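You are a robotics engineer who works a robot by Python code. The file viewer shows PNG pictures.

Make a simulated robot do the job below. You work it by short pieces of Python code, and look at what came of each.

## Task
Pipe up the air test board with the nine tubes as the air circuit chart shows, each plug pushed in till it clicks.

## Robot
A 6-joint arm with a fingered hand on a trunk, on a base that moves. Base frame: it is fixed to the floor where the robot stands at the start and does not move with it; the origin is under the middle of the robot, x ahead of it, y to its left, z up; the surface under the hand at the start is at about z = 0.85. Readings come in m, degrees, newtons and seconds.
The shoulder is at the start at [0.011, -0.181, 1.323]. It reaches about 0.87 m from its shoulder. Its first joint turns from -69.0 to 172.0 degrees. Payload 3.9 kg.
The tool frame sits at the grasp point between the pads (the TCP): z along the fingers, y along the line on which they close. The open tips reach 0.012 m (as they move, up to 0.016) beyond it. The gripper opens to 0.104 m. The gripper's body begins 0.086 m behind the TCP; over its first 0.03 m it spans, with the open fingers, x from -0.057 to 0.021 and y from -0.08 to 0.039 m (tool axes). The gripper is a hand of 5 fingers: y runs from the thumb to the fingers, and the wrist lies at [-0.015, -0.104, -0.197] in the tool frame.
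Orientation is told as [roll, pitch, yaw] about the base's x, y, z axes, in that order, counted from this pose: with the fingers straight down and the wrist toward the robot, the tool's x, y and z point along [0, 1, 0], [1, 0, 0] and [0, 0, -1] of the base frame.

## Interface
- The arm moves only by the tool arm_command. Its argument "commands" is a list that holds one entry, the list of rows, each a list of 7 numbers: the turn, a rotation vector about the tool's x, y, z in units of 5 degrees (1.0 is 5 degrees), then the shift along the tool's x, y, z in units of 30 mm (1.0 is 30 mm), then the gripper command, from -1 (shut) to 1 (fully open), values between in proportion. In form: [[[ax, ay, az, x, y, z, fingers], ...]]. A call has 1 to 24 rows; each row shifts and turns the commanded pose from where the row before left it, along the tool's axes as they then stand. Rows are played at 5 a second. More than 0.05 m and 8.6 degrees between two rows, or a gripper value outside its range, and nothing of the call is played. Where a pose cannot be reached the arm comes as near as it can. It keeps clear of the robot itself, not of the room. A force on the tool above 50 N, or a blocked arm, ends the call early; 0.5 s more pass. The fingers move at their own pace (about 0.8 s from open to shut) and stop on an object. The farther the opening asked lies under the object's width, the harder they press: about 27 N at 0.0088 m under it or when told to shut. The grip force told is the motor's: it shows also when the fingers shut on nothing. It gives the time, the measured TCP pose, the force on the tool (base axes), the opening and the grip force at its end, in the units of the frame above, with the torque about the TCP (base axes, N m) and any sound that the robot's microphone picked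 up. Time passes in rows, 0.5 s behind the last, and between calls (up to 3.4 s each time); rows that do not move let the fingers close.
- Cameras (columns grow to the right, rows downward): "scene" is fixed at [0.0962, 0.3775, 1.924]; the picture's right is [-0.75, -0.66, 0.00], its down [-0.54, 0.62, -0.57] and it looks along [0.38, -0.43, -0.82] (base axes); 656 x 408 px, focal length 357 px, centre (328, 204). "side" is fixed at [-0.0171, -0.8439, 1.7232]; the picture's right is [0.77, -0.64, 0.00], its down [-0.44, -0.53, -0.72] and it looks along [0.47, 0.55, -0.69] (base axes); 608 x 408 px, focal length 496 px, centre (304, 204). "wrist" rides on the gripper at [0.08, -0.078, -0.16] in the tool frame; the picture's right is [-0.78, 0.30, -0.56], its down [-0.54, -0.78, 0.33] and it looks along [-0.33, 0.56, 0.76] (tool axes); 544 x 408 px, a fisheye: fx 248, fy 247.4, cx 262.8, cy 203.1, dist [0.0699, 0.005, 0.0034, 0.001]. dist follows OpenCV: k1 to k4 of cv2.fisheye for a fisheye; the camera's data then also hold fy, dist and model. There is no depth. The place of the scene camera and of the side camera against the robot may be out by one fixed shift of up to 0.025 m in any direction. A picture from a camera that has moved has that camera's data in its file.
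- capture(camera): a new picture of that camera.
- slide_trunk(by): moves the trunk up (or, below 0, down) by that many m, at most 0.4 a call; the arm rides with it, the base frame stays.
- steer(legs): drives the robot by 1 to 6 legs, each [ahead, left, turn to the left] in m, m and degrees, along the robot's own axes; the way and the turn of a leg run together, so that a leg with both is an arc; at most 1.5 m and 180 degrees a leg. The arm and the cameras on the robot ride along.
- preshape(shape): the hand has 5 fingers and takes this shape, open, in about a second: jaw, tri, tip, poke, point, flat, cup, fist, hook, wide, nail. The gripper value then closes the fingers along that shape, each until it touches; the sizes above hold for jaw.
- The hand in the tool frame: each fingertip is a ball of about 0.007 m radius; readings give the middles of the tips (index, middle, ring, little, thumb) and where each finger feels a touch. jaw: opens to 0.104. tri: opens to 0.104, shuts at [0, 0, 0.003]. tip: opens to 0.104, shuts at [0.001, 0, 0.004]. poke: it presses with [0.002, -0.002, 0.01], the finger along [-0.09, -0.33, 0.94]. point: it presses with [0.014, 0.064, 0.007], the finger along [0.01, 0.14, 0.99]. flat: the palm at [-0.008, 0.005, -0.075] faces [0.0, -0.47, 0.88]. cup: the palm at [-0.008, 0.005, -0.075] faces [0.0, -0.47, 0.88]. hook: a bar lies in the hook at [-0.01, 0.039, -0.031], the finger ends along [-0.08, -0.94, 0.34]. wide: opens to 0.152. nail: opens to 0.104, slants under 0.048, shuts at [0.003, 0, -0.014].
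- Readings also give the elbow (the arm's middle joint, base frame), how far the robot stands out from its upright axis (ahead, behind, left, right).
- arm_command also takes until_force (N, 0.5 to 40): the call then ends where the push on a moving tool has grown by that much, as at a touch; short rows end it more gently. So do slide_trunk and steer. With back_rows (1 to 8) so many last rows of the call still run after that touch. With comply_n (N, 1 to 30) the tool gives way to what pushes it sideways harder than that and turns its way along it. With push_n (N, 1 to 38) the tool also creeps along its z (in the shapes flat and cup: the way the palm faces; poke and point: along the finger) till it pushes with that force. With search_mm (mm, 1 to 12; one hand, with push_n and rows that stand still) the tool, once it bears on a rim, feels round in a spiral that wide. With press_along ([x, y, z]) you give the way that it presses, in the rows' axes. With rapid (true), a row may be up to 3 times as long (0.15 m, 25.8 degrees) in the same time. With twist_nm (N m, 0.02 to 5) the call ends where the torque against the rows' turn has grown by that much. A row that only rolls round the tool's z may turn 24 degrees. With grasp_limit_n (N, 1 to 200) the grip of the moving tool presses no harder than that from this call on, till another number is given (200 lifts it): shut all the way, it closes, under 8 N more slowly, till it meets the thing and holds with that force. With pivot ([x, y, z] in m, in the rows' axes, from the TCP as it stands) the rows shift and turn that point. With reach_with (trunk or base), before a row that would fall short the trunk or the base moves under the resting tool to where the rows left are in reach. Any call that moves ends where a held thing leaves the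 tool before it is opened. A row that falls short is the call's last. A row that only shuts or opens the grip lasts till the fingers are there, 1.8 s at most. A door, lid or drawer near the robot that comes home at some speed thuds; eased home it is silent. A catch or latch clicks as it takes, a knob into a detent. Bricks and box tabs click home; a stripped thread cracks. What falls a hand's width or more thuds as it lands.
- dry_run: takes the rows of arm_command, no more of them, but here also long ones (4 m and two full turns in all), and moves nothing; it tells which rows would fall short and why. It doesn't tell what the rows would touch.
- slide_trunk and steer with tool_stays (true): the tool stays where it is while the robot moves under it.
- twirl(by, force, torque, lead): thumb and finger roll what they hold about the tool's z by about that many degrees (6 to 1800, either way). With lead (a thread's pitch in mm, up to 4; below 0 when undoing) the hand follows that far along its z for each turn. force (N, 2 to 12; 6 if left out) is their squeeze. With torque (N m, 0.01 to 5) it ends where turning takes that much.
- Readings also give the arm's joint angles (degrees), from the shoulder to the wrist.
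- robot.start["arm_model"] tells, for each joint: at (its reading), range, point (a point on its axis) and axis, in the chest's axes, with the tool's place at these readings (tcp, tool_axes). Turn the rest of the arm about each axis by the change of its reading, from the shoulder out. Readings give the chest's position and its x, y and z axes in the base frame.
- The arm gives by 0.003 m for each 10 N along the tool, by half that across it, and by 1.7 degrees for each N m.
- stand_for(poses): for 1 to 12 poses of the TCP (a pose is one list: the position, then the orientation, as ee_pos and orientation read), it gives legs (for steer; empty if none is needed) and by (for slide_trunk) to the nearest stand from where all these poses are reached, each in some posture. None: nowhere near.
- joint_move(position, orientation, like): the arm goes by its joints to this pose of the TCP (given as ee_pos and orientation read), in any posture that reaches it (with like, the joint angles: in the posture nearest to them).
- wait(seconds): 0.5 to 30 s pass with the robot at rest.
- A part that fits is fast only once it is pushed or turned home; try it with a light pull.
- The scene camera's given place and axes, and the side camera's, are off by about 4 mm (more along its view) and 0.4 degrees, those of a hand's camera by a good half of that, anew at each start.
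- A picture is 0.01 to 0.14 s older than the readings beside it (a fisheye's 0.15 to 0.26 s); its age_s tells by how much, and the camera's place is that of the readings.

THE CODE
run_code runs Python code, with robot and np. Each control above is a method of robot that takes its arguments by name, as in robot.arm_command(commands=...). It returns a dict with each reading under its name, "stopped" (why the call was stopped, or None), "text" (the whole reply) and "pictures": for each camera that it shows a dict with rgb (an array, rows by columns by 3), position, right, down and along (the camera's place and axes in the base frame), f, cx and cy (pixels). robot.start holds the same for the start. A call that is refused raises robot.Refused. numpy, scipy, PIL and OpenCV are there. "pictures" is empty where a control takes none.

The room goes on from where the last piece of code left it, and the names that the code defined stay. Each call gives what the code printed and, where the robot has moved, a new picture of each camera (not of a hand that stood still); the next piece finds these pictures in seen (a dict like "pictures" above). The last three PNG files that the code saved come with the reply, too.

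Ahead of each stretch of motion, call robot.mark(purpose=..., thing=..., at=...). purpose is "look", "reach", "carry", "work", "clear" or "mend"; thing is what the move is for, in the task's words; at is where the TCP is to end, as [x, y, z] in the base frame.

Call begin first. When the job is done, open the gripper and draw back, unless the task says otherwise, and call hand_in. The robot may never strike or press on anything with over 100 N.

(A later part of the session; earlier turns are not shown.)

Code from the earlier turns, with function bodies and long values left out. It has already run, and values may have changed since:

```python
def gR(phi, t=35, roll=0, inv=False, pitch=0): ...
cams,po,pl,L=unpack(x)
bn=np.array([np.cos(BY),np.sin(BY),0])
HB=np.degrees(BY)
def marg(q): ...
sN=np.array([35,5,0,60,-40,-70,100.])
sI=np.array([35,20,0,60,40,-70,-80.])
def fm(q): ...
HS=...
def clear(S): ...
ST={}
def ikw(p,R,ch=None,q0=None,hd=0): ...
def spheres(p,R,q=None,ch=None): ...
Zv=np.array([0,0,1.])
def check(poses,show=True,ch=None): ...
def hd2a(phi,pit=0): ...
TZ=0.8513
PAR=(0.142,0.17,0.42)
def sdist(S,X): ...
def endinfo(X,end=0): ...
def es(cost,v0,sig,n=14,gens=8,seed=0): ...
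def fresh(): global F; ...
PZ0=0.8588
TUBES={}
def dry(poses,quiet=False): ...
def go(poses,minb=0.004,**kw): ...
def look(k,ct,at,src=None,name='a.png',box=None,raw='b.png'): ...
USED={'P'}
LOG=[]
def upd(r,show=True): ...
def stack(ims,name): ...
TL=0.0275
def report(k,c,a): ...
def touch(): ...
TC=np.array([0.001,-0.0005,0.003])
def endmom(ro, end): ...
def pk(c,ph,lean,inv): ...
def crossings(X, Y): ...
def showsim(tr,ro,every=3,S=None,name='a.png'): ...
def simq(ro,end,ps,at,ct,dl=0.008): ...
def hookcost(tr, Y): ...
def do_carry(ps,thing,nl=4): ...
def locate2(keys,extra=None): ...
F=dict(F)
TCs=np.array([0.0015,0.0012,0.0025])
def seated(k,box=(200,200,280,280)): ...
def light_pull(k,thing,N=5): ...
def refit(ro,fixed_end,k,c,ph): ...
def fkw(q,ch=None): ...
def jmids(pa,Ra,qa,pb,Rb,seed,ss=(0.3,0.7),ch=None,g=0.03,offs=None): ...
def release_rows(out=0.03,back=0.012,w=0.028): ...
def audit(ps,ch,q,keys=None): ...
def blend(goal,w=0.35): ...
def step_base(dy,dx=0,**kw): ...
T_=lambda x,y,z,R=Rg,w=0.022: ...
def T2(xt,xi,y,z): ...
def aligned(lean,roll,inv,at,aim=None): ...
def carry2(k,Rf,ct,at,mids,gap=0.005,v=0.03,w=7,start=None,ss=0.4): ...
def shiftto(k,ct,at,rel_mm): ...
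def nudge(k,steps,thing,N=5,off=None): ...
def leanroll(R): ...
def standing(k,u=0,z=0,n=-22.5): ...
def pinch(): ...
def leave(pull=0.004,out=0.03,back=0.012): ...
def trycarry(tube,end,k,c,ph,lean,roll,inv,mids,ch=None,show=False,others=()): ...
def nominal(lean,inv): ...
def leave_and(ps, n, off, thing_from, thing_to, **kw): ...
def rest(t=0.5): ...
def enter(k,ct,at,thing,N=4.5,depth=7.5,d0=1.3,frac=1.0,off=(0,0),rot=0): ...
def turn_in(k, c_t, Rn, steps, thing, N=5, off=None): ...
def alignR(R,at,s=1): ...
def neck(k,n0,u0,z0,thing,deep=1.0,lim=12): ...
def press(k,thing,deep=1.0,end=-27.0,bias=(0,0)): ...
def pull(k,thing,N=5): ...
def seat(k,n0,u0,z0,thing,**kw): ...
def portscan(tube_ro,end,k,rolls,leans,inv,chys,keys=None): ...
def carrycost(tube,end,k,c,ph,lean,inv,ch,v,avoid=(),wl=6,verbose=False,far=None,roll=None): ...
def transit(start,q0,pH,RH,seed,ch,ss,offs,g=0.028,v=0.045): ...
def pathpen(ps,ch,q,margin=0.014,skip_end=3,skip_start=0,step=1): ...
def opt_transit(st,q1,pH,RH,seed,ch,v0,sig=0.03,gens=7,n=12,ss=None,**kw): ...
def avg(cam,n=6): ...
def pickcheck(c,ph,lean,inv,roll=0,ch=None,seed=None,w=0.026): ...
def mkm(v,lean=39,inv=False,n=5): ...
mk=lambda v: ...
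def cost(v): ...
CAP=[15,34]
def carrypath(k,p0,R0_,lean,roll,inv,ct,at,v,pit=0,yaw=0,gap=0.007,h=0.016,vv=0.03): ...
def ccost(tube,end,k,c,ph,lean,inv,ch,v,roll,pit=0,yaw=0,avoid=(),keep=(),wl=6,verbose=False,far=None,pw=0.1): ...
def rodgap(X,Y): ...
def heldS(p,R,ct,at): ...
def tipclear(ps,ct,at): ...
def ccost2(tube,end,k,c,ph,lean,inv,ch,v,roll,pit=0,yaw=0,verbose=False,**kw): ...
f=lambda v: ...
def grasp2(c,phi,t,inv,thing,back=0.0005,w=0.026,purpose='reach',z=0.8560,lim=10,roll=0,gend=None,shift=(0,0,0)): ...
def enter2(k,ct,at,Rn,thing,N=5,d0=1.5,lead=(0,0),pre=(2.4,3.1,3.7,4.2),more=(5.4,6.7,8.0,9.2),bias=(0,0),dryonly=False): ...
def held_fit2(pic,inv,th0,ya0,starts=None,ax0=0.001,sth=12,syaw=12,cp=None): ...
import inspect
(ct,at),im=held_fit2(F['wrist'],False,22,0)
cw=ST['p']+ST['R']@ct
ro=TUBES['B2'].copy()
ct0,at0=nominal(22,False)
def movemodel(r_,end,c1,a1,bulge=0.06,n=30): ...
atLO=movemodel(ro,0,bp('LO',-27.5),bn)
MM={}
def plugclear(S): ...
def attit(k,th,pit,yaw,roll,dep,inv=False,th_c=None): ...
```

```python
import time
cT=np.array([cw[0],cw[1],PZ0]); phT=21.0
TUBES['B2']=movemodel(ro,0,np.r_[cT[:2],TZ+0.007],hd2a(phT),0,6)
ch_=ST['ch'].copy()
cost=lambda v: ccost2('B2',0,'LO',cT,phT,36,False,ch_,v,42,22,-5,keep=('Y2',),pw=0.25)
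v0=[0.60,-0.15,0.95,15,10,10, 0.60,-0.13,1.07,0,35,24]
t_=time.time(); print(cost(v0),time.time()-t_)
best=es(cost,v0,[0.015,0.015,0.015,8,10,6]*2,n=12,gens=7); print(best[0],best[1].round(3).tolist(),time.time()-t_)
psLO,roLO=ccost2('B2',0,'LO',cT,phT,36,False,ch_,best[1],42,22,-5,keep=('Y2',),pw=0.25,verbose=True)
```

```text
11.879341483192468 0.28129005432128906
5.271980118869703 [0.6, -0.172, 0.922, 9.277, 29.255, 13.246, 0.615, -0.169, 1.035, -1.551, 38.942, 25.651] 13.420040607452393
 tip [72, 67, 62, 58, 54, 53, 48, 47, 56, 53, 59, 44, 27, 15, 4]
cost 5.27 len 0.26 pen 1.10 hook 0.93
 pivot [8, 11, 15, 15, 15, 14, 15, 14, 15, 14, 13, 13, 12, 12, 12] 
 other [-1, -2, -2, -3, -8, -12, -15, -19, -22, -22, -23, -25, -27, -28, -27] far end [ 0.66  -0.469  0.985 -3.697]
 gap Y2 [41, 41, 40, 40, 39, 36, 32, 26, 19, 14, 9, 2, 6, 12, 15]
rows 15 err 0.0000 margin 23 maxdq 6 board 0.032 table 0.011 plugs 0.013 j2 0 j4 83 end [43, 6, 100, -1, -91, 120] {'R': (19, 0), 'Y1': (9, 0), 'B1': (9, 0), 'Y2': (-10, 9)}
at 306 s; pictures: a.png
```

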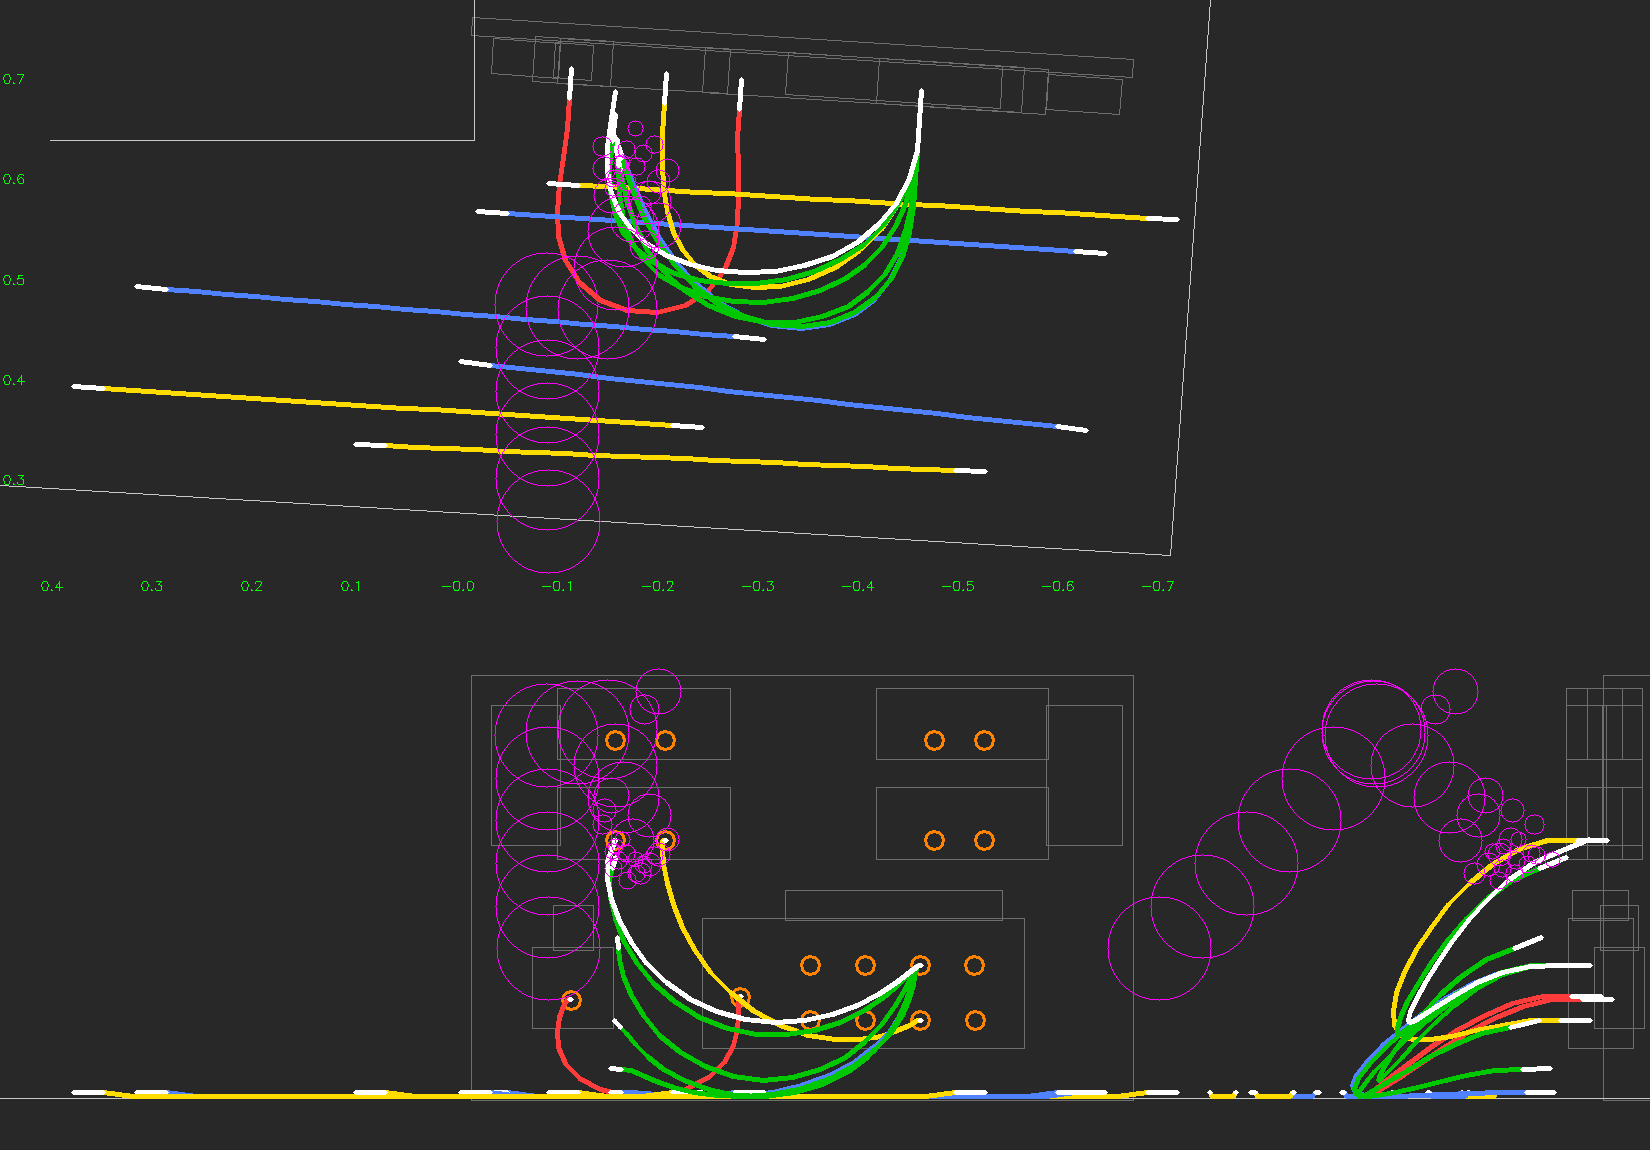

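```python
def ccost3(tube,end,k,c,ph,lean,inv,ch,v,roll,pit=0,yaw=0,keep=(),kw_=1.0,hw=0.5,wl=5,verbose=False,gapmin=0.016,skip=3,avoid=(),far=None,p0R=None,ca=None):
    ct_,at_=nominal(lean,inv) if ca is None else ca; p0,R0_=pk(c,ph,lean,inv) if p0R is None else p0R
    ps=carrypath(k,p0,R0_,lean,roll,inv,ct_,at_,v,pit,yaw); tc=tipclear(ps,ct_,at_)
    q=ikw(p0,R0_,ch,sI if inv else sN)[0]; pen=((np.maximum(0,0.016-tc[3:-3])/0.005)**2).sum(); hp=0; hd=[]
    for n_,(p,R,g) in enumerate(ps[3:]):
        q1,e=ikw(p,R,ch,q); S=spheres(p,R,q1,ch); b,t=clear(S)
        if e>0.003: return 80+e*100
        lim2=-3-9*np.clip((q1[0]-10)/20,0,1); big=S[S[:,3]>0.035]; ta=(big[:,2]-big[:,3]).min()-TZ
        pen+=0.5*((max(0,0.014-b)/0.004)**2+(max(0,0.012-t)/0.004)**2+(max(0,0.035-ta)/0.008)**2+(max(0,0.007-plugclear(S))/0.004)**2+(max(0,36-q1[3])/6)**2+(max(0,10-marg(q1))/4)**2+(max(0,lim2+4-q1[1])/3)**2+(max(0,np.abs(q1-q).max()-15)/5)**2*(n_>0))
        dd=[sdist(S,TUBES[k_].X) for k_ in TUBES if k_!=tube and len(TUBES[k_].fix)>=2]; hd.append(min(dd))
        if n_<len(ps)-3-skip+1: hp+=hw*sum((max(0,0.006-d)/0.01)**2 for d in dd)
        q=q1
    ro,tr,Ms=simq(TUBES[tube],end,ps,at_,ct_,dl=0.012); L=np.hypot(Ms[:,0]/CAP[0],Ms[:,1]/CAP[1]*0.7); Lo=np.abs(Ms[:,1])/CAP[1]
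    P_=np.array([p for p,_,_ in ps]); ln=np.linalg.norm(np.diff(P_,axis=0),axis=1).sum(); hk=0; gaps={}
    for o in avoid:
        h=hookcost(tr,TUBES[o].X); hk+=(2+max(0,h-200)/15 if h>=200 else max(0,h-2)/10)
    for o in keep:
        gaps[o]=np.array([rodgap(X,TUBES[o].X) for X in tr]); lim_=np.minimum(gapmin,gaps[o][0]); hk+=kw_*((np.maximum(0,lim_-gaps[o][:-skip])/0.008)**2).sum()
    cst=3*(np.maximum(0,L-0.85)**2).sum()+2*(np.maximum(0,Lo-0.88)**2).sum()+wl*ln+0.05*len(ps)+pen+hk+hp+(far(ro) if far else 0)
    if verbose:
        print('cost %.2f len %.2f pen %.2f hook %.2f hand %.2f'%(cst,ln,pen,hk,hp)); print(' pivot',Ms[:,0].round().astype(int).tolist(),'\n other',Ms[:,1].round().astype(int).tolist(),'far end',endinfo(ro.X,1-end).round(3))
        print(' hand-tube',(np.array(hd)*1000).round().astype(int).tolist(),'\n tip',(tc*1000).round().astype(int).tolist())
        for o in gaps: print(' gap',o,(gaps[o]*1000).round().astype(int).tolist())
        q=audit(ps,ch,ikw(p0,R0_,ch,sI if inv else sN)[0],keys=[t for t in TUBES if t!=tube]); showsim(tr,ro,every=2,S=spheres(*ps[-1][:2],q,ch))
        for o in avoid: print(' cross',o,crossings(ro.X,TUBES[o].X))
        return ps,ro,tr
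    return cst
cost=lambda v: ccost3('B2',0,'LO',cT,phT,36,False,ch_,v,42,22,-5,keep=('Y2',))
v0=[0.59,-0.15,0.925,10,25,14, 0.565,-0.125,1.04,0,40,28, 0.59,-0.135,1.085,-5,42,26]
t_=time.time(); print(cost(v0),time.time()-t_)
best=es(cost,v0,[0.015,0.012,0.015,7,8,5]*3,n=14,gens=12); print(best[0],best[1].round(3).tolist(),time.time()-t_)
psLO,roLO,trLO=ccost3('B2',0,'LO',cT,phT,36,False,ch_,best[1],42,22,-5,keep=('Y2',),verbose=True)
```

```text
19.06446030182847 0.16153621673583984
5.722724336732734 [0.589, -0.143, 0.907, 26.292, 34.542, 15.917, 0.578, -0.156, 1.027, 2.2, 43.927, 18.871, 0.631, -0.112, 1.063, -13.303, 43.099, 27.528] 29.432960748672485
cost 5.72 len 0.30 pen 0.11 hook 2.56 hand 0.31
 pivot [8, 11, 15, 15, 14, 12, 11, 11, 12, 12, 10, 8, 5, 4, 9, 12, 12] 
 other [-1, -2, -2, -3, -6, -10, -13, -16, -21, -25, -27, -31, -34, -35, -32, -29, -27] far end [ 0.66  -0.469  0.985 -3.697]
 hand-tube [25, 28, 25, 17, 11, 8, -1, 7, 3, 18, 22, 4, -2, -7] 
 tip [72, 67, 62, 62, 62, 57, 49, 44, 47, 60, 79, 77, 61, 37, 26, 15, 4]
 gap Y2 [41, 41, 40, 40, 40, 38, 35, 31, 22, 18, 14, 6, 9, 19, 15, 13, 15]
rows 17 err 0.0000 margin 21 maxdq 13 board 0.032 table 0.011 plugs 0.013 j2 -2 j4 83 end [43, 6, 100, -1, -91, 120] {'R': (19, 0), 'Y1': (9, 0), 'B1': (9, 0), 'Y2': (-7, 16)}
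at 306 s; pictures: a.png
```

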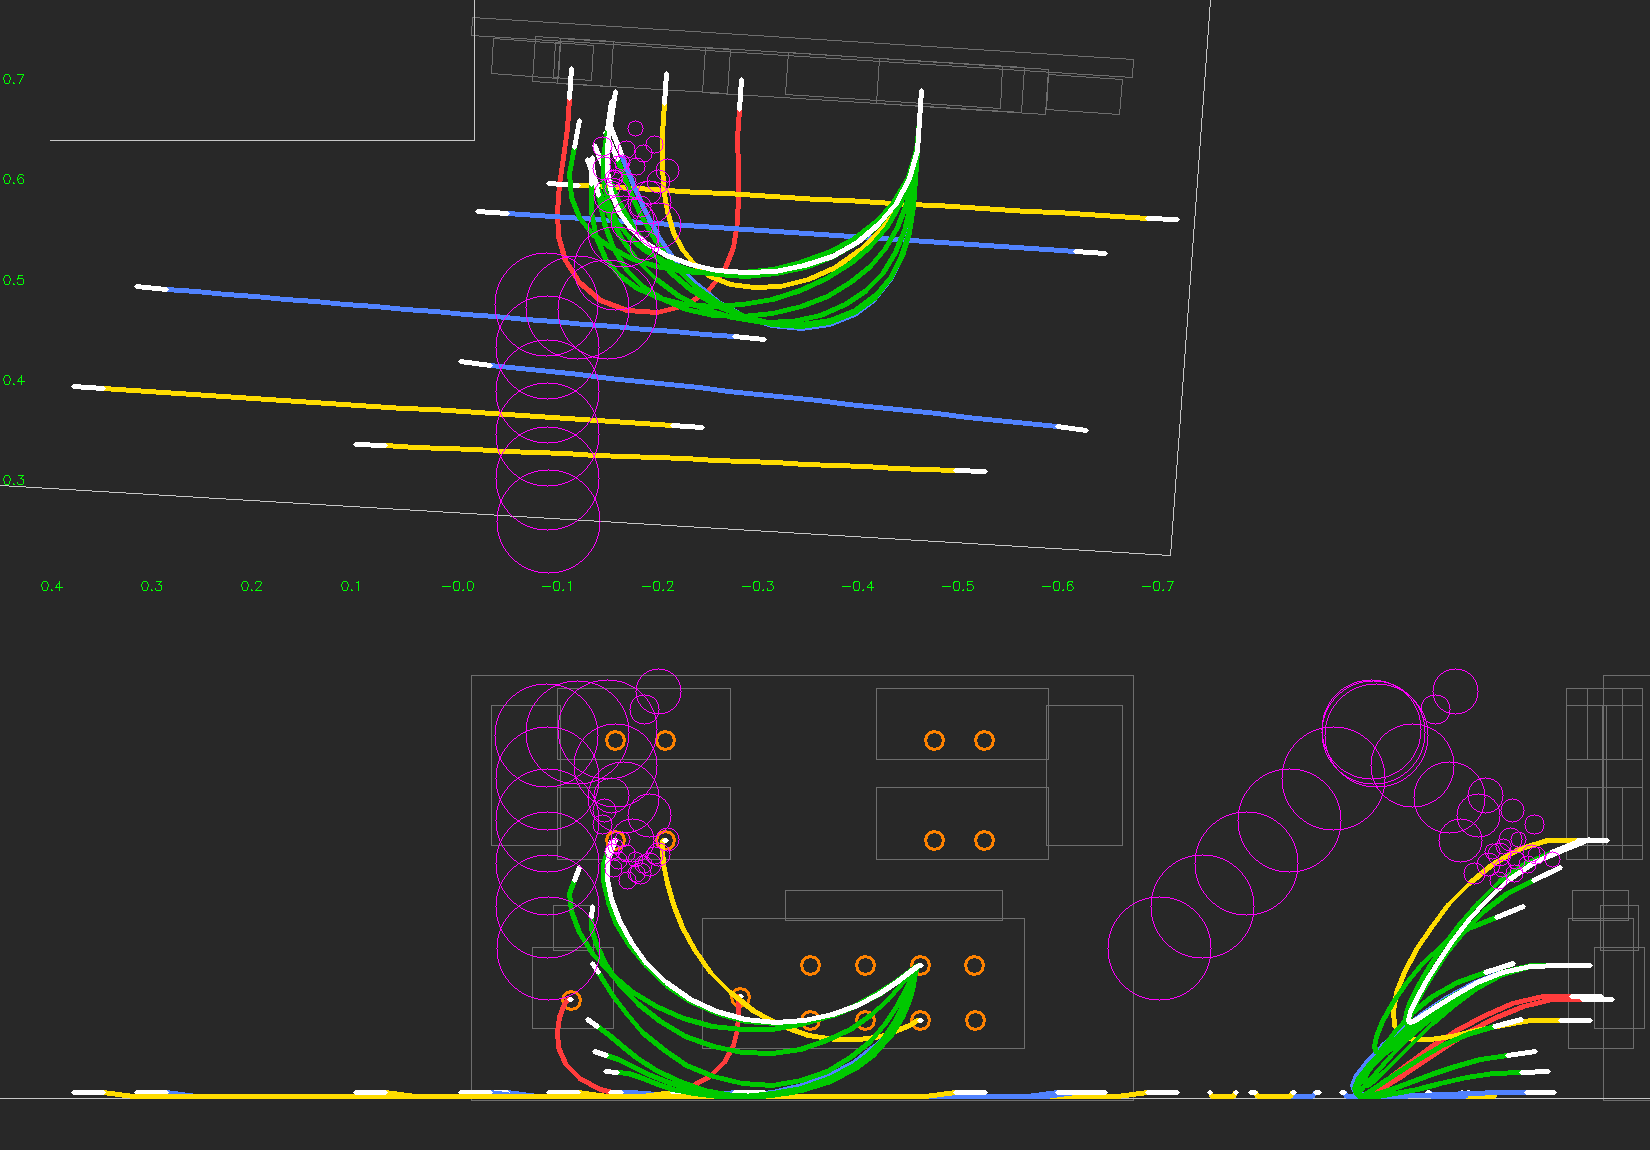

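```python
cost=lambda v: ccost3('B2',0,'LO',cT,phT,36,False,ch_,v,42,22,-5,keep=('Y2',),kw_=0.1,hw=0.8)
v0=[0.595,-0.145,0.915,20,32,16, 0.60,-0.13,1.06,0,42,27]
t_=time.time(); print(cost(v0),time.time()-t_)
best=es(cost,v0,[0.015,0.012,0.015,7,8,5]*2,n=14,gens=12); print(best[0],best[1].round(3).tolist(),time.time()-t_)
psLO,roLO,trLO=ccost3('B2',0,'LO',cT,phT,36,False,ch_,best[1],42,22,-5,keep=('Y2',),kw_=0.1,hw=0.8,verbose=True); vLO=best[1].copy()
print(TC,TCs,ST['r']['wrist_force'],ST['r']['ee_pos'],ST['p'])
```

```text
4.074064902098271 0.20730161666870117
2.8983616279779896 [0.621, -0.169, 0.907, 16.49, 36.603, 17.473, 0.622, -0.119, 1.063, -18.192, 38.902, 27.162] 28.531214475631714
cost 2.90 len 0.27 pen 0.00 hook 0.41 hand 0.00
 pivot [8, 11, 15, 14, 13, 11, 10, 10, 10, 9, 7, 7, 7, 10, 12, 12] 
 other [-1, -2, -2, -3, -6, -8, -12, -16, -23, -27, -31, -34, -36, -32, -29, -27] far end [ 0.66  -0.469  0.985 -3.697]
 hand-tube [28, 31, 22, 16, 12, 15, 18, 27, 24, 21, 6, -2, -7] 
 tip [72, 67, 62, 58, 52, 47, 43, 31, 26, 39, 46, 47, 40, 28, 15, 4]
 gap Y2 [41, 41, 40, 40, 39, 37, 33, 27, 14, 5, 5, 13, 18, 15, 13, 15]
rows 16 err 0.0000 margin 18 maxdq 9 board 0.032 table 0.011 plugs 0.013 j2 -5 j4 83 end [43, 6, 100, -1, -91, 120] {'R': (19, 0), 'Y1': (9, 0), 'B1': (9, 0), 'Y2': (-7, 15)}
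[ 0.001  -0.0005  0.003 ] [0.0015 0.0012 0.0025] [0.4, -0.2, -0.4] [0.6243, -0.1729, 0.8899] [ 0.6242 -0.1725  0.8888]
at 306 s; pictures: a.png
```

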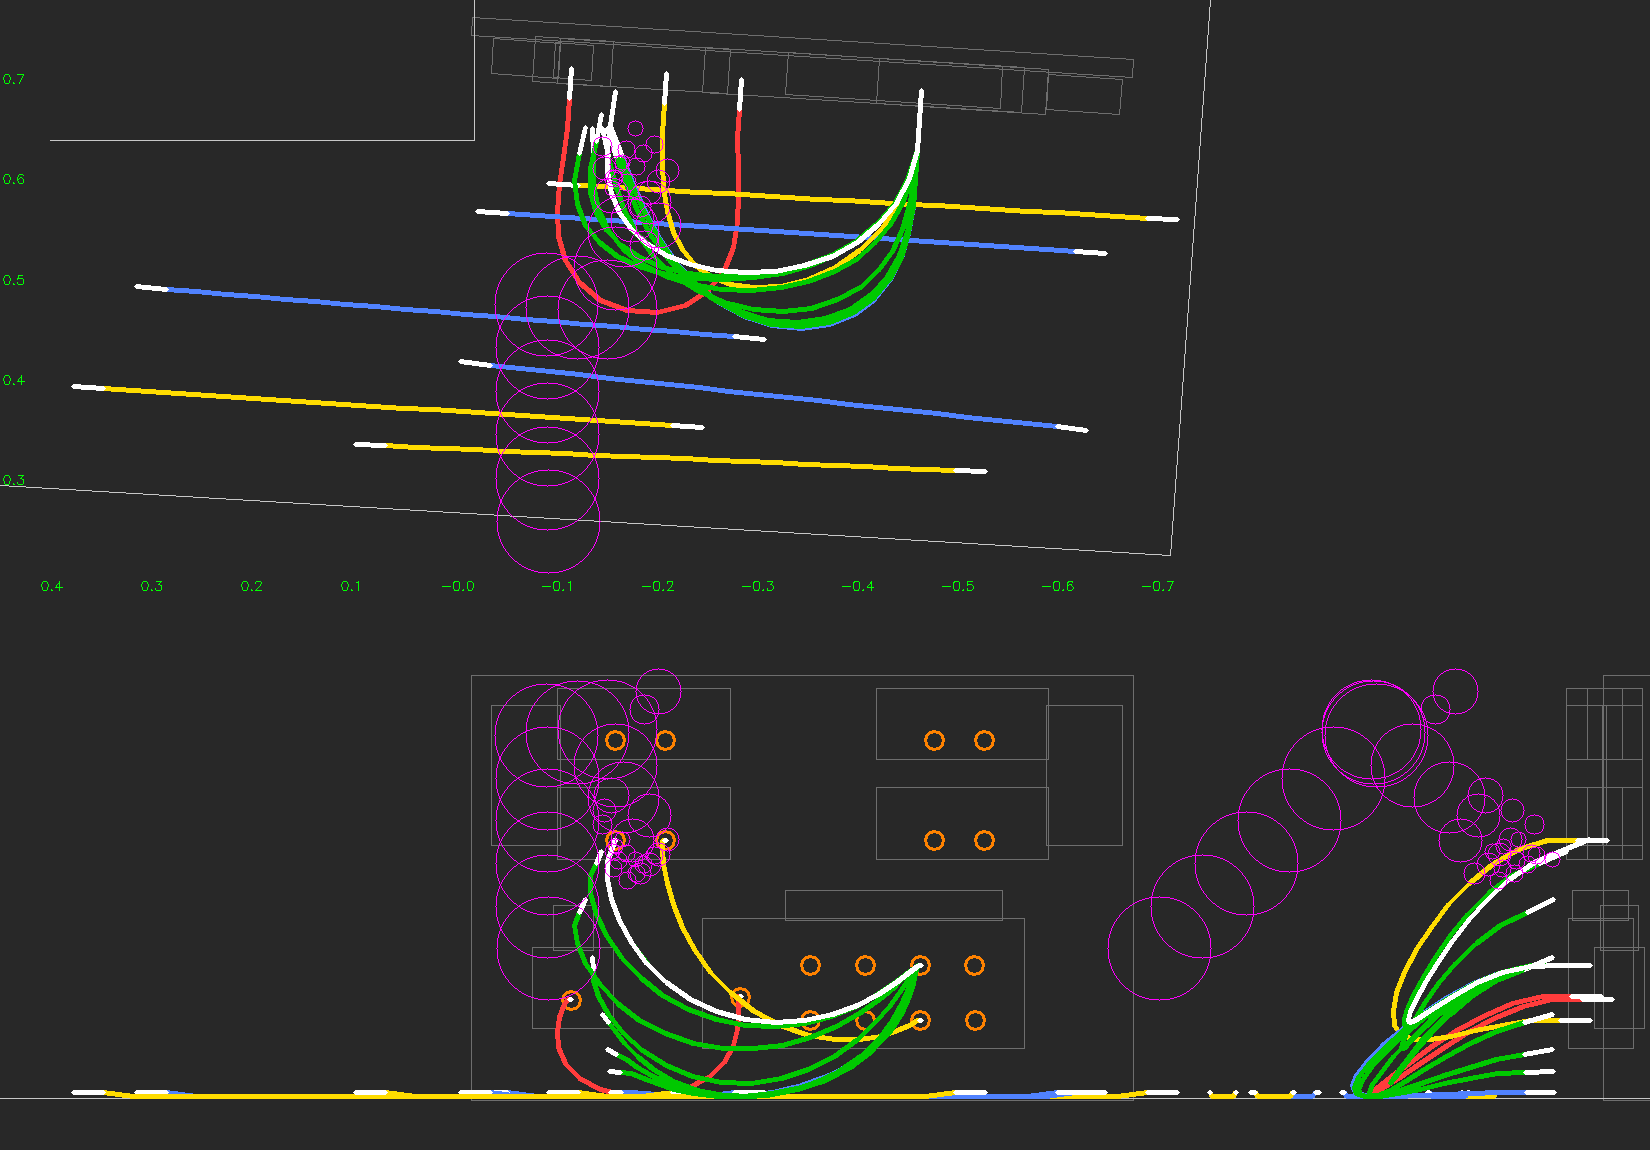

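```python
vLO=np.array([0.617,-0.163,0.907,17,35,18, 0.616,-0.131,1.063,-6,40,27])
psLO,roLO,trLO=ccost3('B2',0,'LO',cT,phT,36,False,ch_,vLO,42,22,-5,keep=('Y2',),kw_=0.1,hw=0.8,verbose=True)
pA,RA=ST['p'].copy(),ST['R'].copy(); dz=(pA+RA@ct)[2]+0.0005-0.8590
ps=[(pA-Zv*dz*s_,RA,-1) for s_ in (0.3,0.62,0.82,0.94,1)]
robot.mark(purpose='mend',thing='blue plug for LEFT CLAMP OUT: level it in the pinch',at=ps[-1][0].tolist())
r=go(ps); rest(); fresh(); print(r['text'][-600:])
(ct,at),im=held_fit2(F['wrist'],False,35,0); stack([im],'b.png')
```

```text
cost 3.24 len 0.27 pen 0.00 hook 0.60 hand 0.27
 pivot [8, 11, 15, 14, 13, 11, 10, 10, 11, 10, 10, 9, 9, 11, 12, 12] 
 other [-1, -2, -2, -3, -6, -8, -11, -15, -21, -24, -26, -28, -30, -29, -28, -27] far end [ 0.66  -0.469  0.985 -3.697]
 hand-tube [27, 30, 24, 17, 11, 10, 8, 10, 11, 4, 0, -3, -7] 
 tip [72, 67, 62, 58, 53, 49, 43, 30, 28, 44, 51, 52, 44, 30, 15, 4]
 gap Y2 [41, 41, 40, 40, 39, 37, 33, 28, 17, 9, 4, 4, 9, 10, 13, 15]
rows 16 err 0.0000 margin 23 maxdq 8 board 0.032 table 0.011 plugs 0.013 j2 0 j4 83 end [43, 6, 100, -1, -91, 120] {'R': (19, 0), 'Y1': (9, 0), 'B1': (9, 0), 'Y2': (-7, 15)}
rows 5 ikerr 0.0000 limit margin 23 maxdq 2 board 0.073 table 0.011 min j4 83 min|j6| 63 end [25, 0, 83, -27, -63, 86]
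t 307.4 p [0.6236, -0.1725, 0.8615] o [36.1, 0.2, -70.2] F [-0.5, 0.0, 1.5] w 0.0062 4.7 q [25, 0, 83, -27, -63, 86] | touch: [[0.0015, 0.0076, 0.0036], -, -, -, [-0.0021, -0.0083, 0.0042]] / joints allow a turn about the tool's z of: [110.0, -230.0]
   off goal mm [-0.6  0.  -0.3] deg [ 0.  -0.   0.1]
034], [-0.0079, -0.0021, -0.0572], [-0.0253, -0.0047, -0.064], [-0.0375, -0.0053, -0.0691], [0.001, -0.0105, 0.0028]]
touch: [[0.0015, 0.0076, 0.0036], -, -, -, [-0.0021, -0.0083, 0.0042]]
joint angles: [24.7, -0.4, 0.0, 82.8, -27.4, -62.9, 85.5]
elbow: [0.1754, -0.0595, 0.9374]
joints allow a turn about the tool's z of: [110.0, -230.0]
trunk travel left (down, up): [-0.337, 0.12]
robot x, y, heading: [-0.0001, 0.1193, -0.3]
stands out: [0.642, 0.284, 0.284, 0.353]
chest position: [-0.0173, 0.1168, 1.233]
chest axes: [[0.9992, -0.0049, -0.0407], [0.0049, 1.0, 0.002], [0.0407, -0.0022, 0.9992]]
held [-0.6 -0.5  3.4 38.3 -1.   4.2] cost 0.095 [(1.0, 38.5, -0.8), (1.0, 38.6, -1.0), (1.01, 37.8, -1.2), (2.34, 38.3, -4.6)]
at 308 s; pictures: scene, wrist, side, a.png, b.png
```

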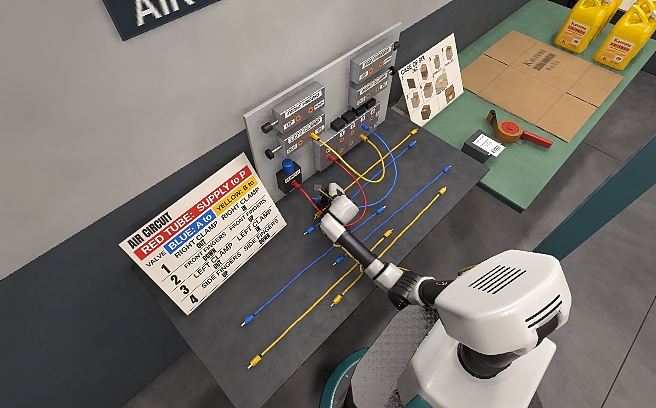

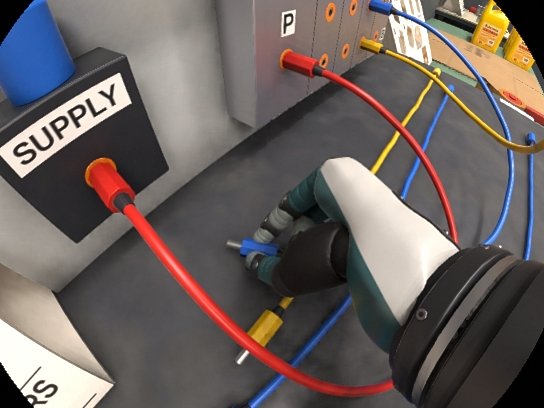

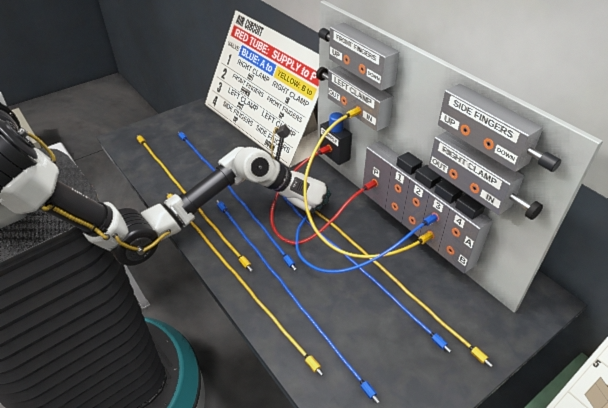

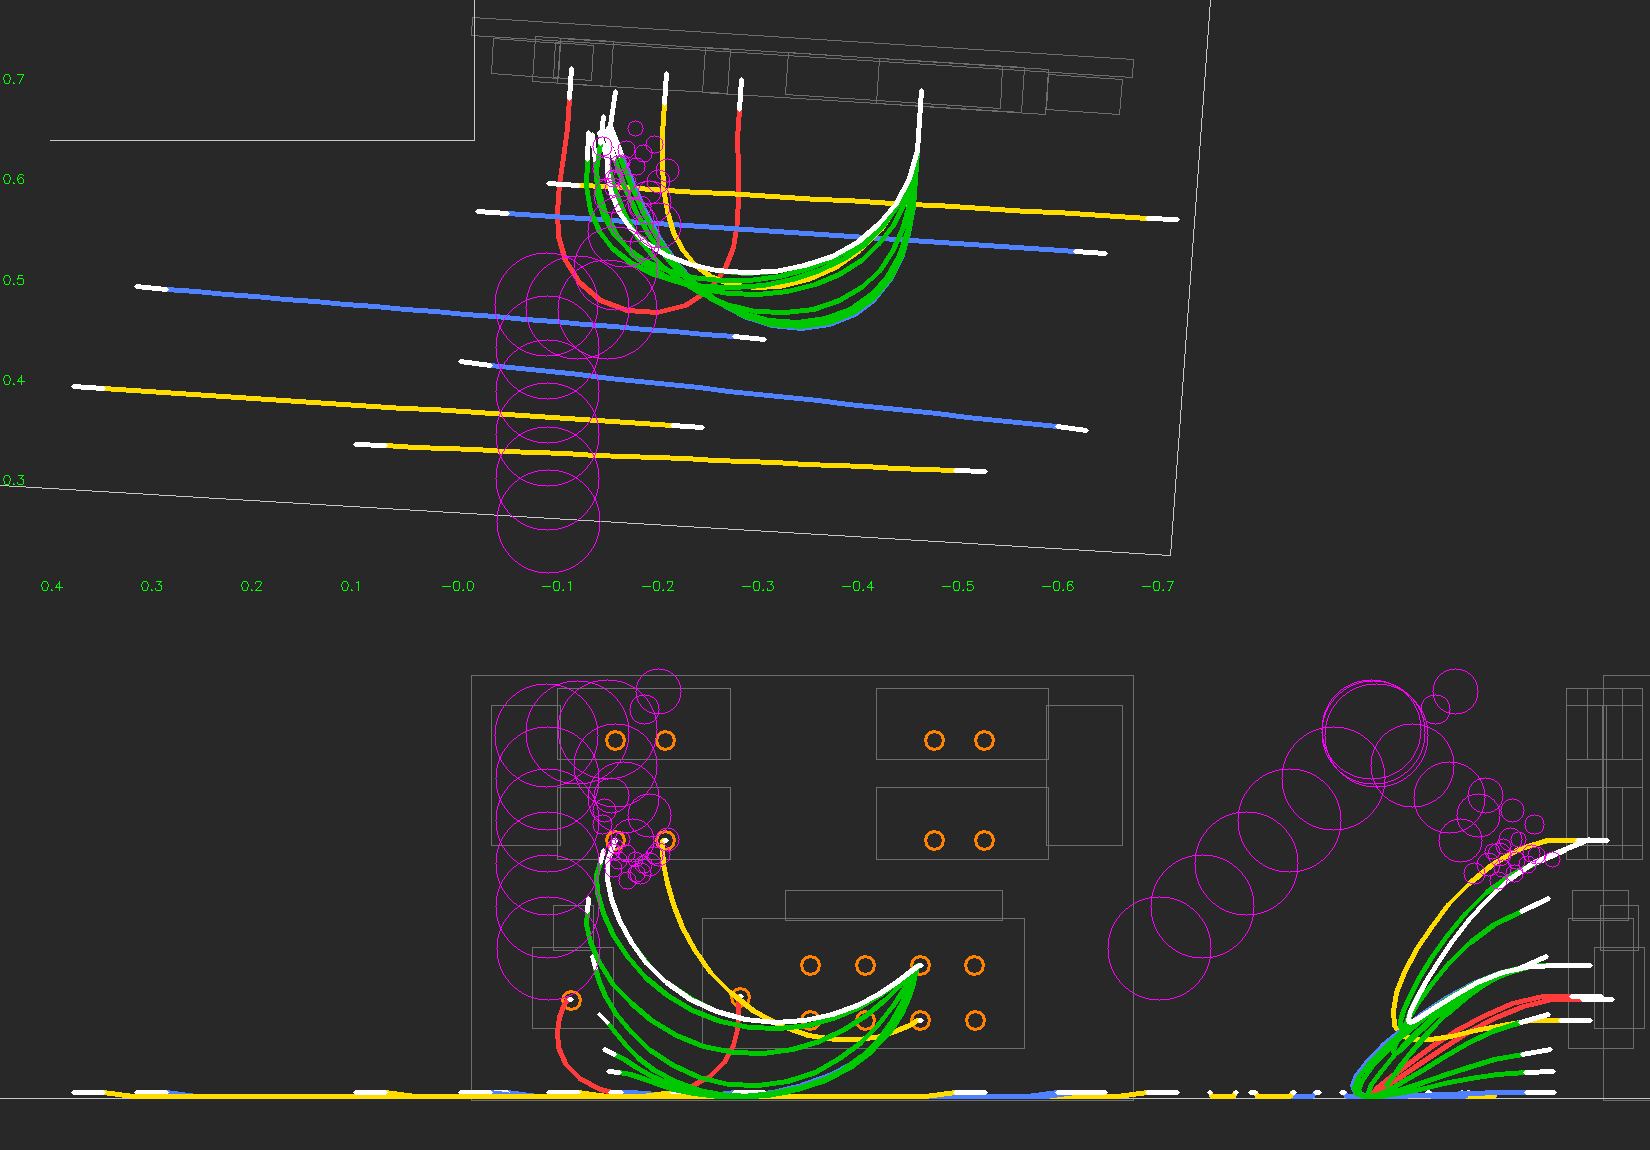

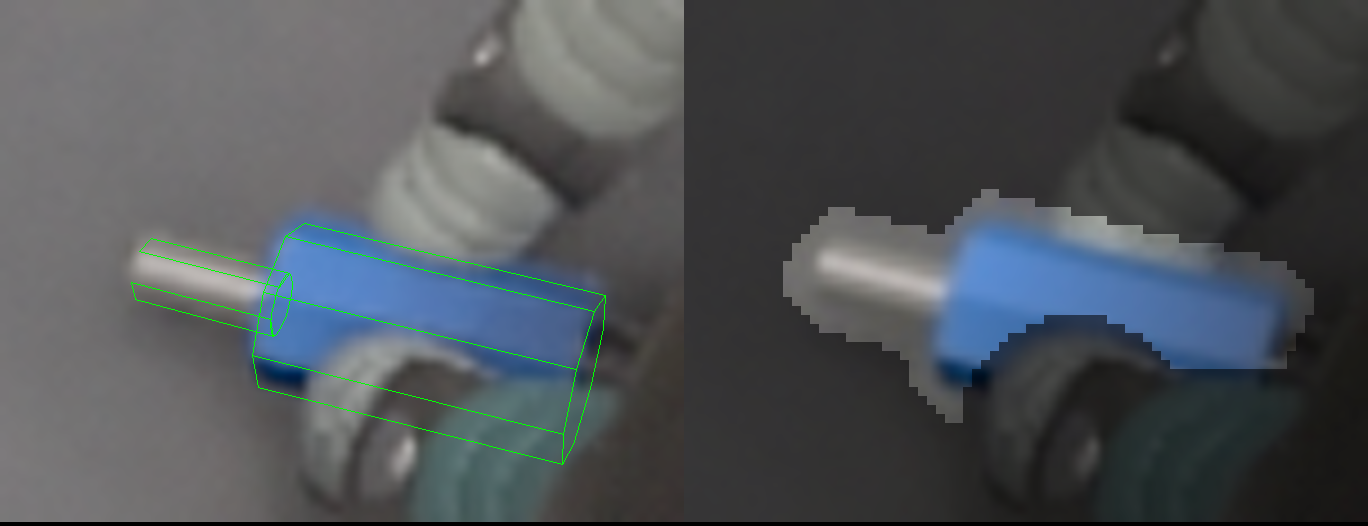

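```python
c36,a36=nominal(36,False); c36=ct.copy()
ps=carrypath('LO',ST['p'].copy(),ST['R'].copy(),36,42,False,c36,a36,vLO,22,-5,gap=0.008)
o=check(ps); ok=dry(ps,True); print(ok)
if ok:
    r=do_carry(ps,'blue plug to LEFT CLAMP OUT')
    rest(); fresh(); print(ST['r']['fingertips'][0],ST['r']['fingertips'][4],touch())
    locate2(['LO','FU','FD'])
    (ct,at),im=held_fit2(F['wrist'],False,34,0); stack([im],'b.png'); report('LO',ct,at); look('LO',ct,at,F)
```

```text
rows 16 ikerr 0.0000 limit margin 23 maxdq 8 board 0.033 table 0.013 min j4 83 min|j6| 63 end [43, 6, 100, -1, -91, 120]
True
t 311.7 p [0.6582, -0.1604, 1.1043] o [64.6, 38.3, -79.9] F [-0.2, 0.6, -0.2] w 0.0063 0.1 q [44, 5, 100, -2, -92, 119] | joints allow a turn about the tool's z of: [60.0, -110.0] / heard: thud
   off goal mm [0.1 2.6 3.1] deg [-0.  -0.1  0.1]
[0.0024, 0.0049, 0.0034] [0.0003, -0.0066, 0.0043] None
hand [ 0.6583 -0.1586  1.1039] shift [-0.4  1.8 -0.4] ['LO', 'FU', 'FD']
held [ 1.6 -1.9  4.6 42.4 -3.4 58.6] cost 0.315 [(1.0, 42.5, -3.5), (1.01, 42.3, -3.2), (1.06, 45.6, -1.3), (1.19, 52.2, 2.6)]
tip (n,u,z) mm [-5.6  8.4  3.6] pitch 19.4 yaw 2.4
at 313 s; pictures: scene, wrist, side, b.png, a.png
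```

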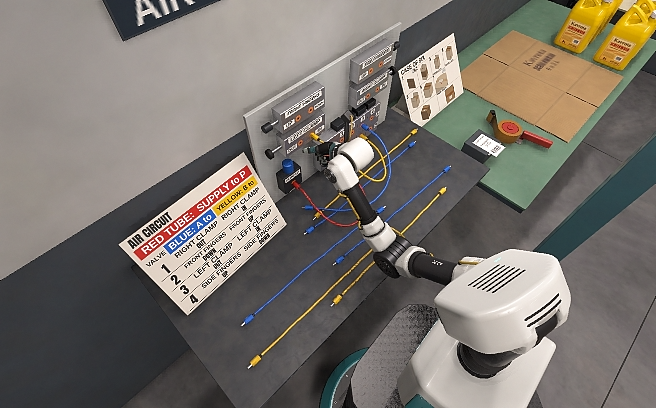

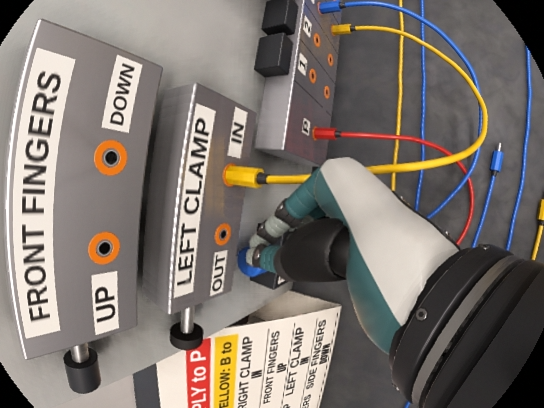

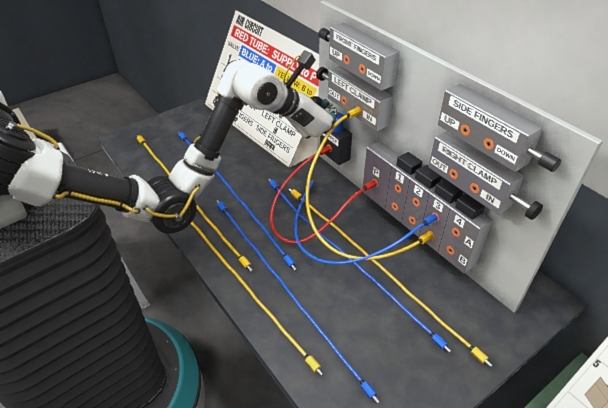

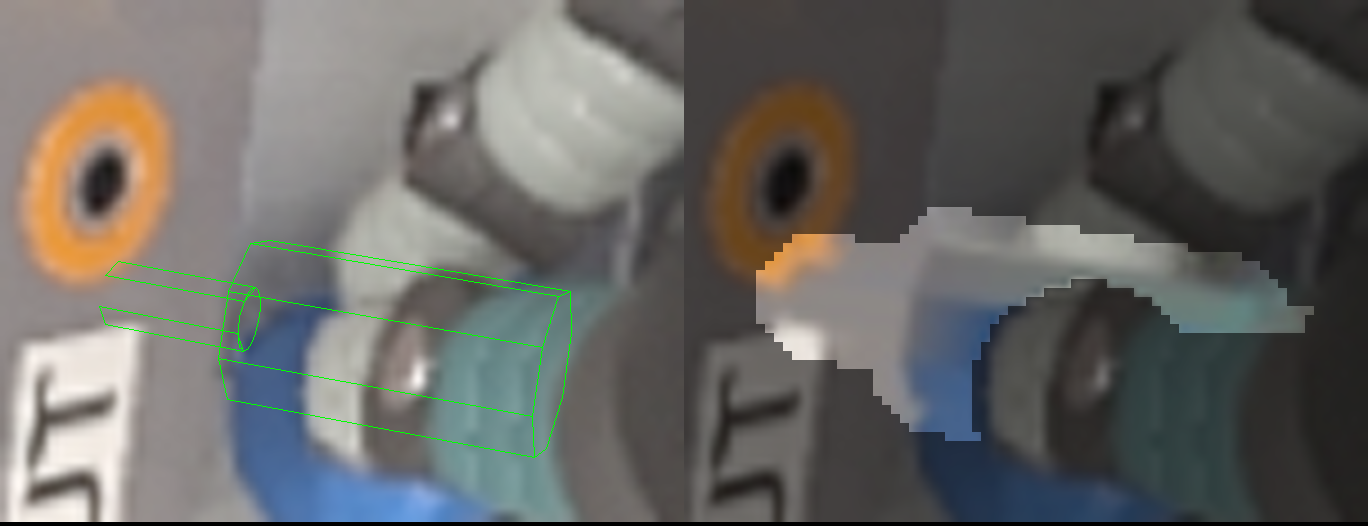

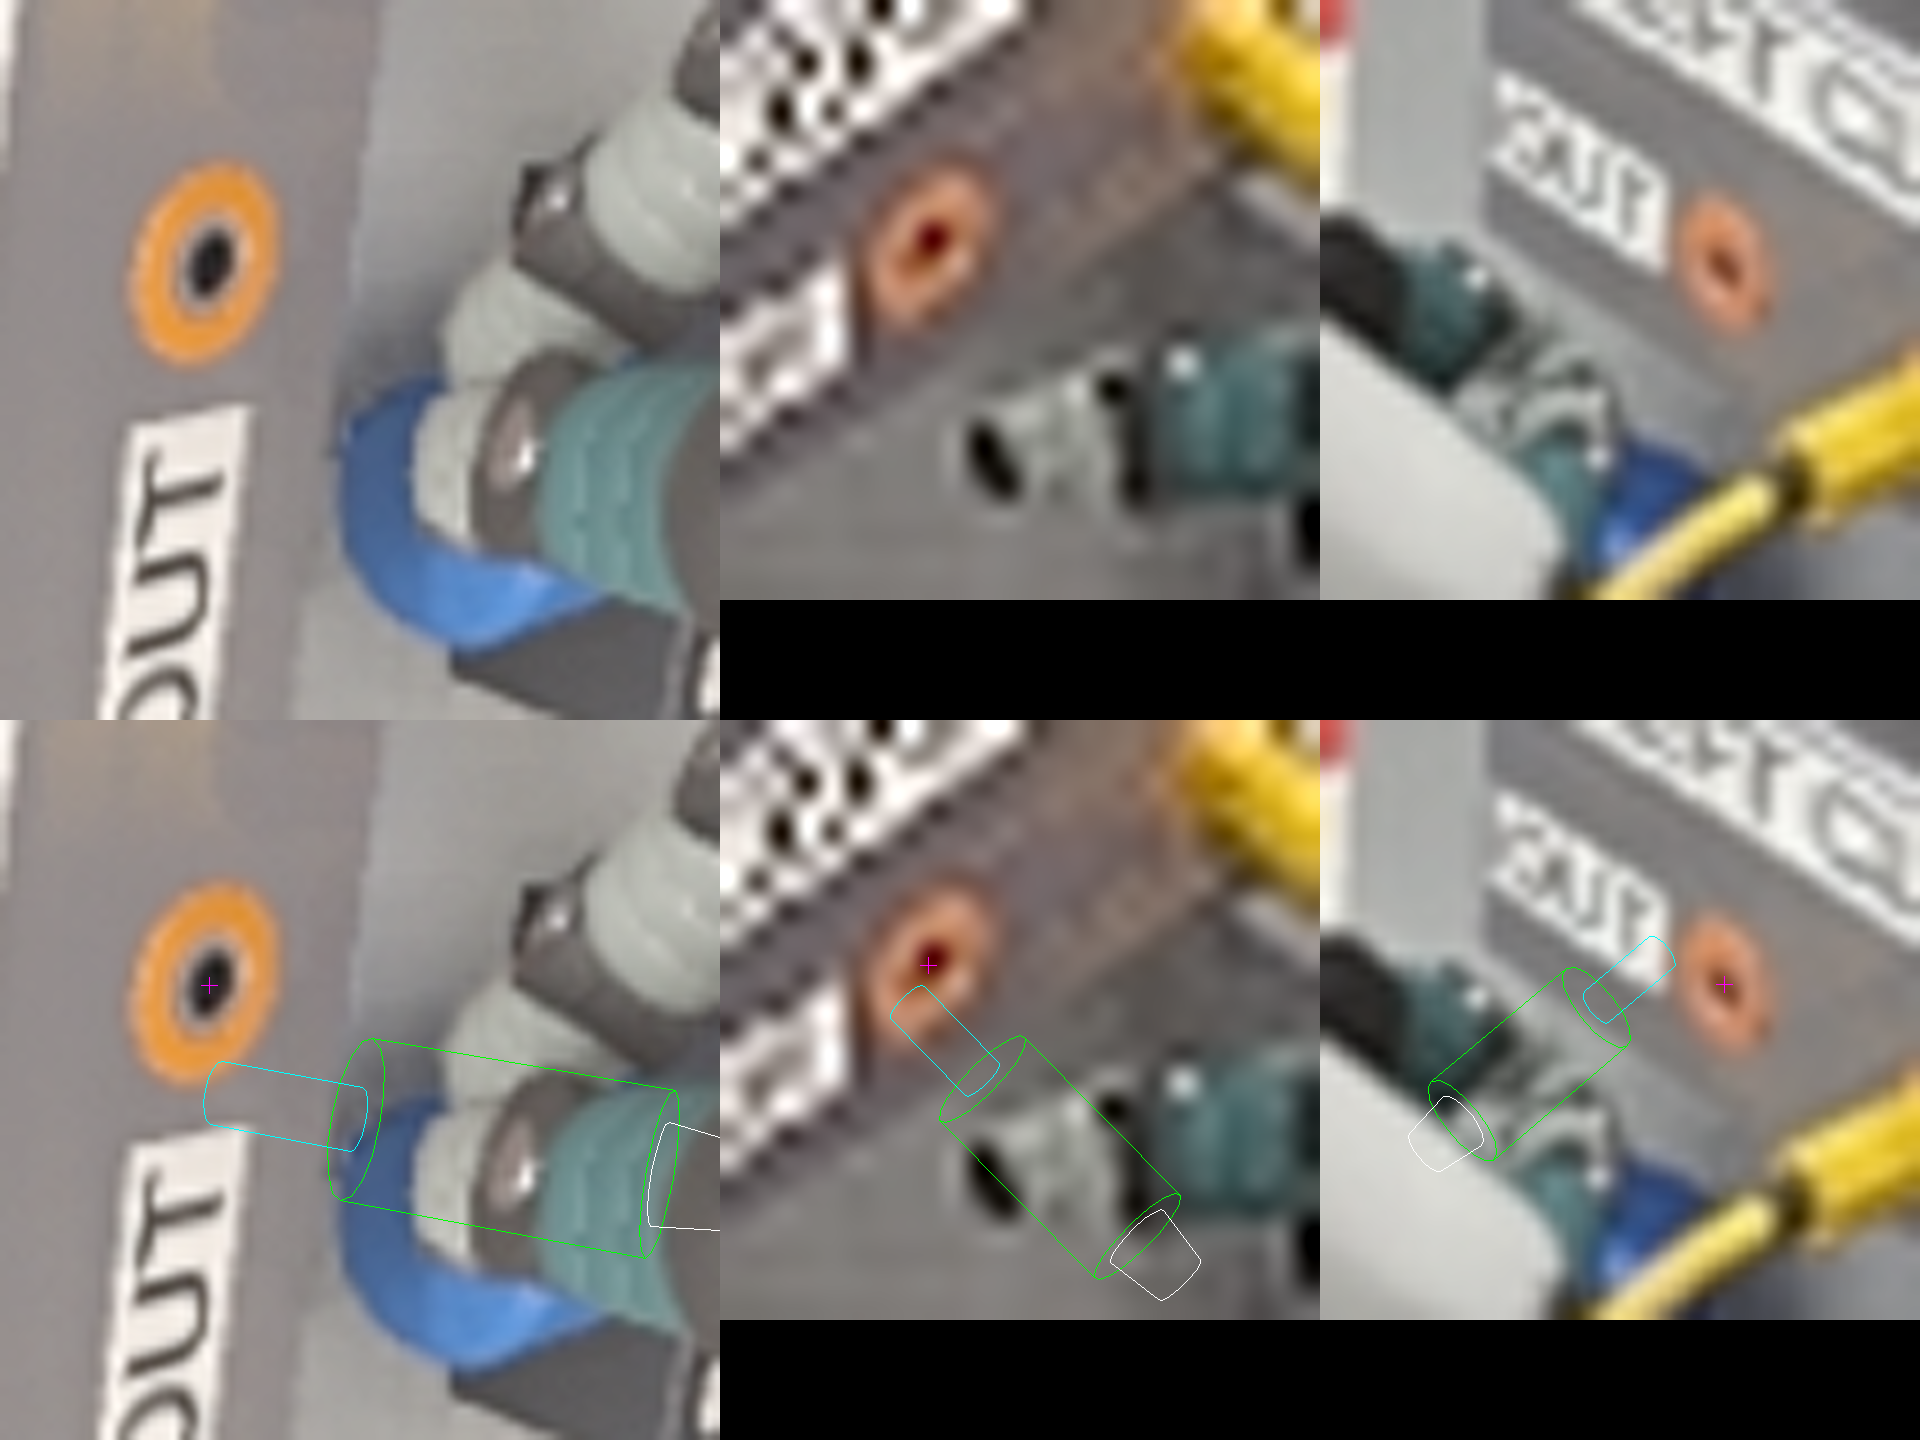

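```python
import re
print(len(LOG),type(LOG[0]),list(LOG[0].keys()) if isinstance(LOG[0],dict) else LOG[0])
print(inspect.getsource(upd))
for i,r in enumerate(LOG):
    r=r if isinstance(r,dict) else r[-1]
    f=r.get('fingertips'); m=re.search(r'touch: (.*)',r['text']); h=re.search(r'heard: (.*)',r['text'])
    if f is None: continue
    if m or h: print(i,'t%.0f'%r['time'],'z%.3f'%r['ee_pos'][2],'w%.1f'%(r['opening']*1000),'g%.1f'%r['grip_force'],(np.array(f[0])*1000).round(1).tolist(),(np.array(f[4])*1000).round(1).tolist(),(np.array(re.findall(r'\[(-?[\d.e-]+), (-?[\d.e-]+), (-?[\d.e-]+)\]',m.group(1)),float)*1000).round(1).tolist() if m else '',h.group(1) if h else '')
```

```text
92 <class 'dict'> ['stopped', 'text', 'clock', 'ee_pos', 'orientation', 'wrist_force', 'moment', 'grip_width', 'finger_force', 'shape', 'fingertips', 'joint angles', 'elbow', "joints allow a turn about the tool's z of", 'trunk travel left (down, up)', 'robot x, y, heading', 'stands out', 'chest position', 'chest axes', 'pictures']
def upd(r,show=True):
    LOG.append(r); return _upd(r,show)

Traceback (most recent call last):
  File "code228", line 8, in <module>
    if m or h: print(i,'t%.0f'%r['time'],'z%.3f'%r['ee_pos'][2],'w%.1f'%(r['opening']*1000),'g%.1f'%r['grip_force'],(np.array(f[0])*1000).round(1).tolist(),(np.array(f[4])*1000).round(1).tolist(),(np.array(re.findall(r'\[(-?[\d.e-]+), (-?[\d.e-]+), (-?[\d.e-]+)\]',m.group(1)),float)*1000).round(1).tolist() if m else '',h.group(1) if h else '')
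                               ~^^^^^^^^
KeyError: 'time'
at 313 s; pictures: none, as the robot has not moved
```

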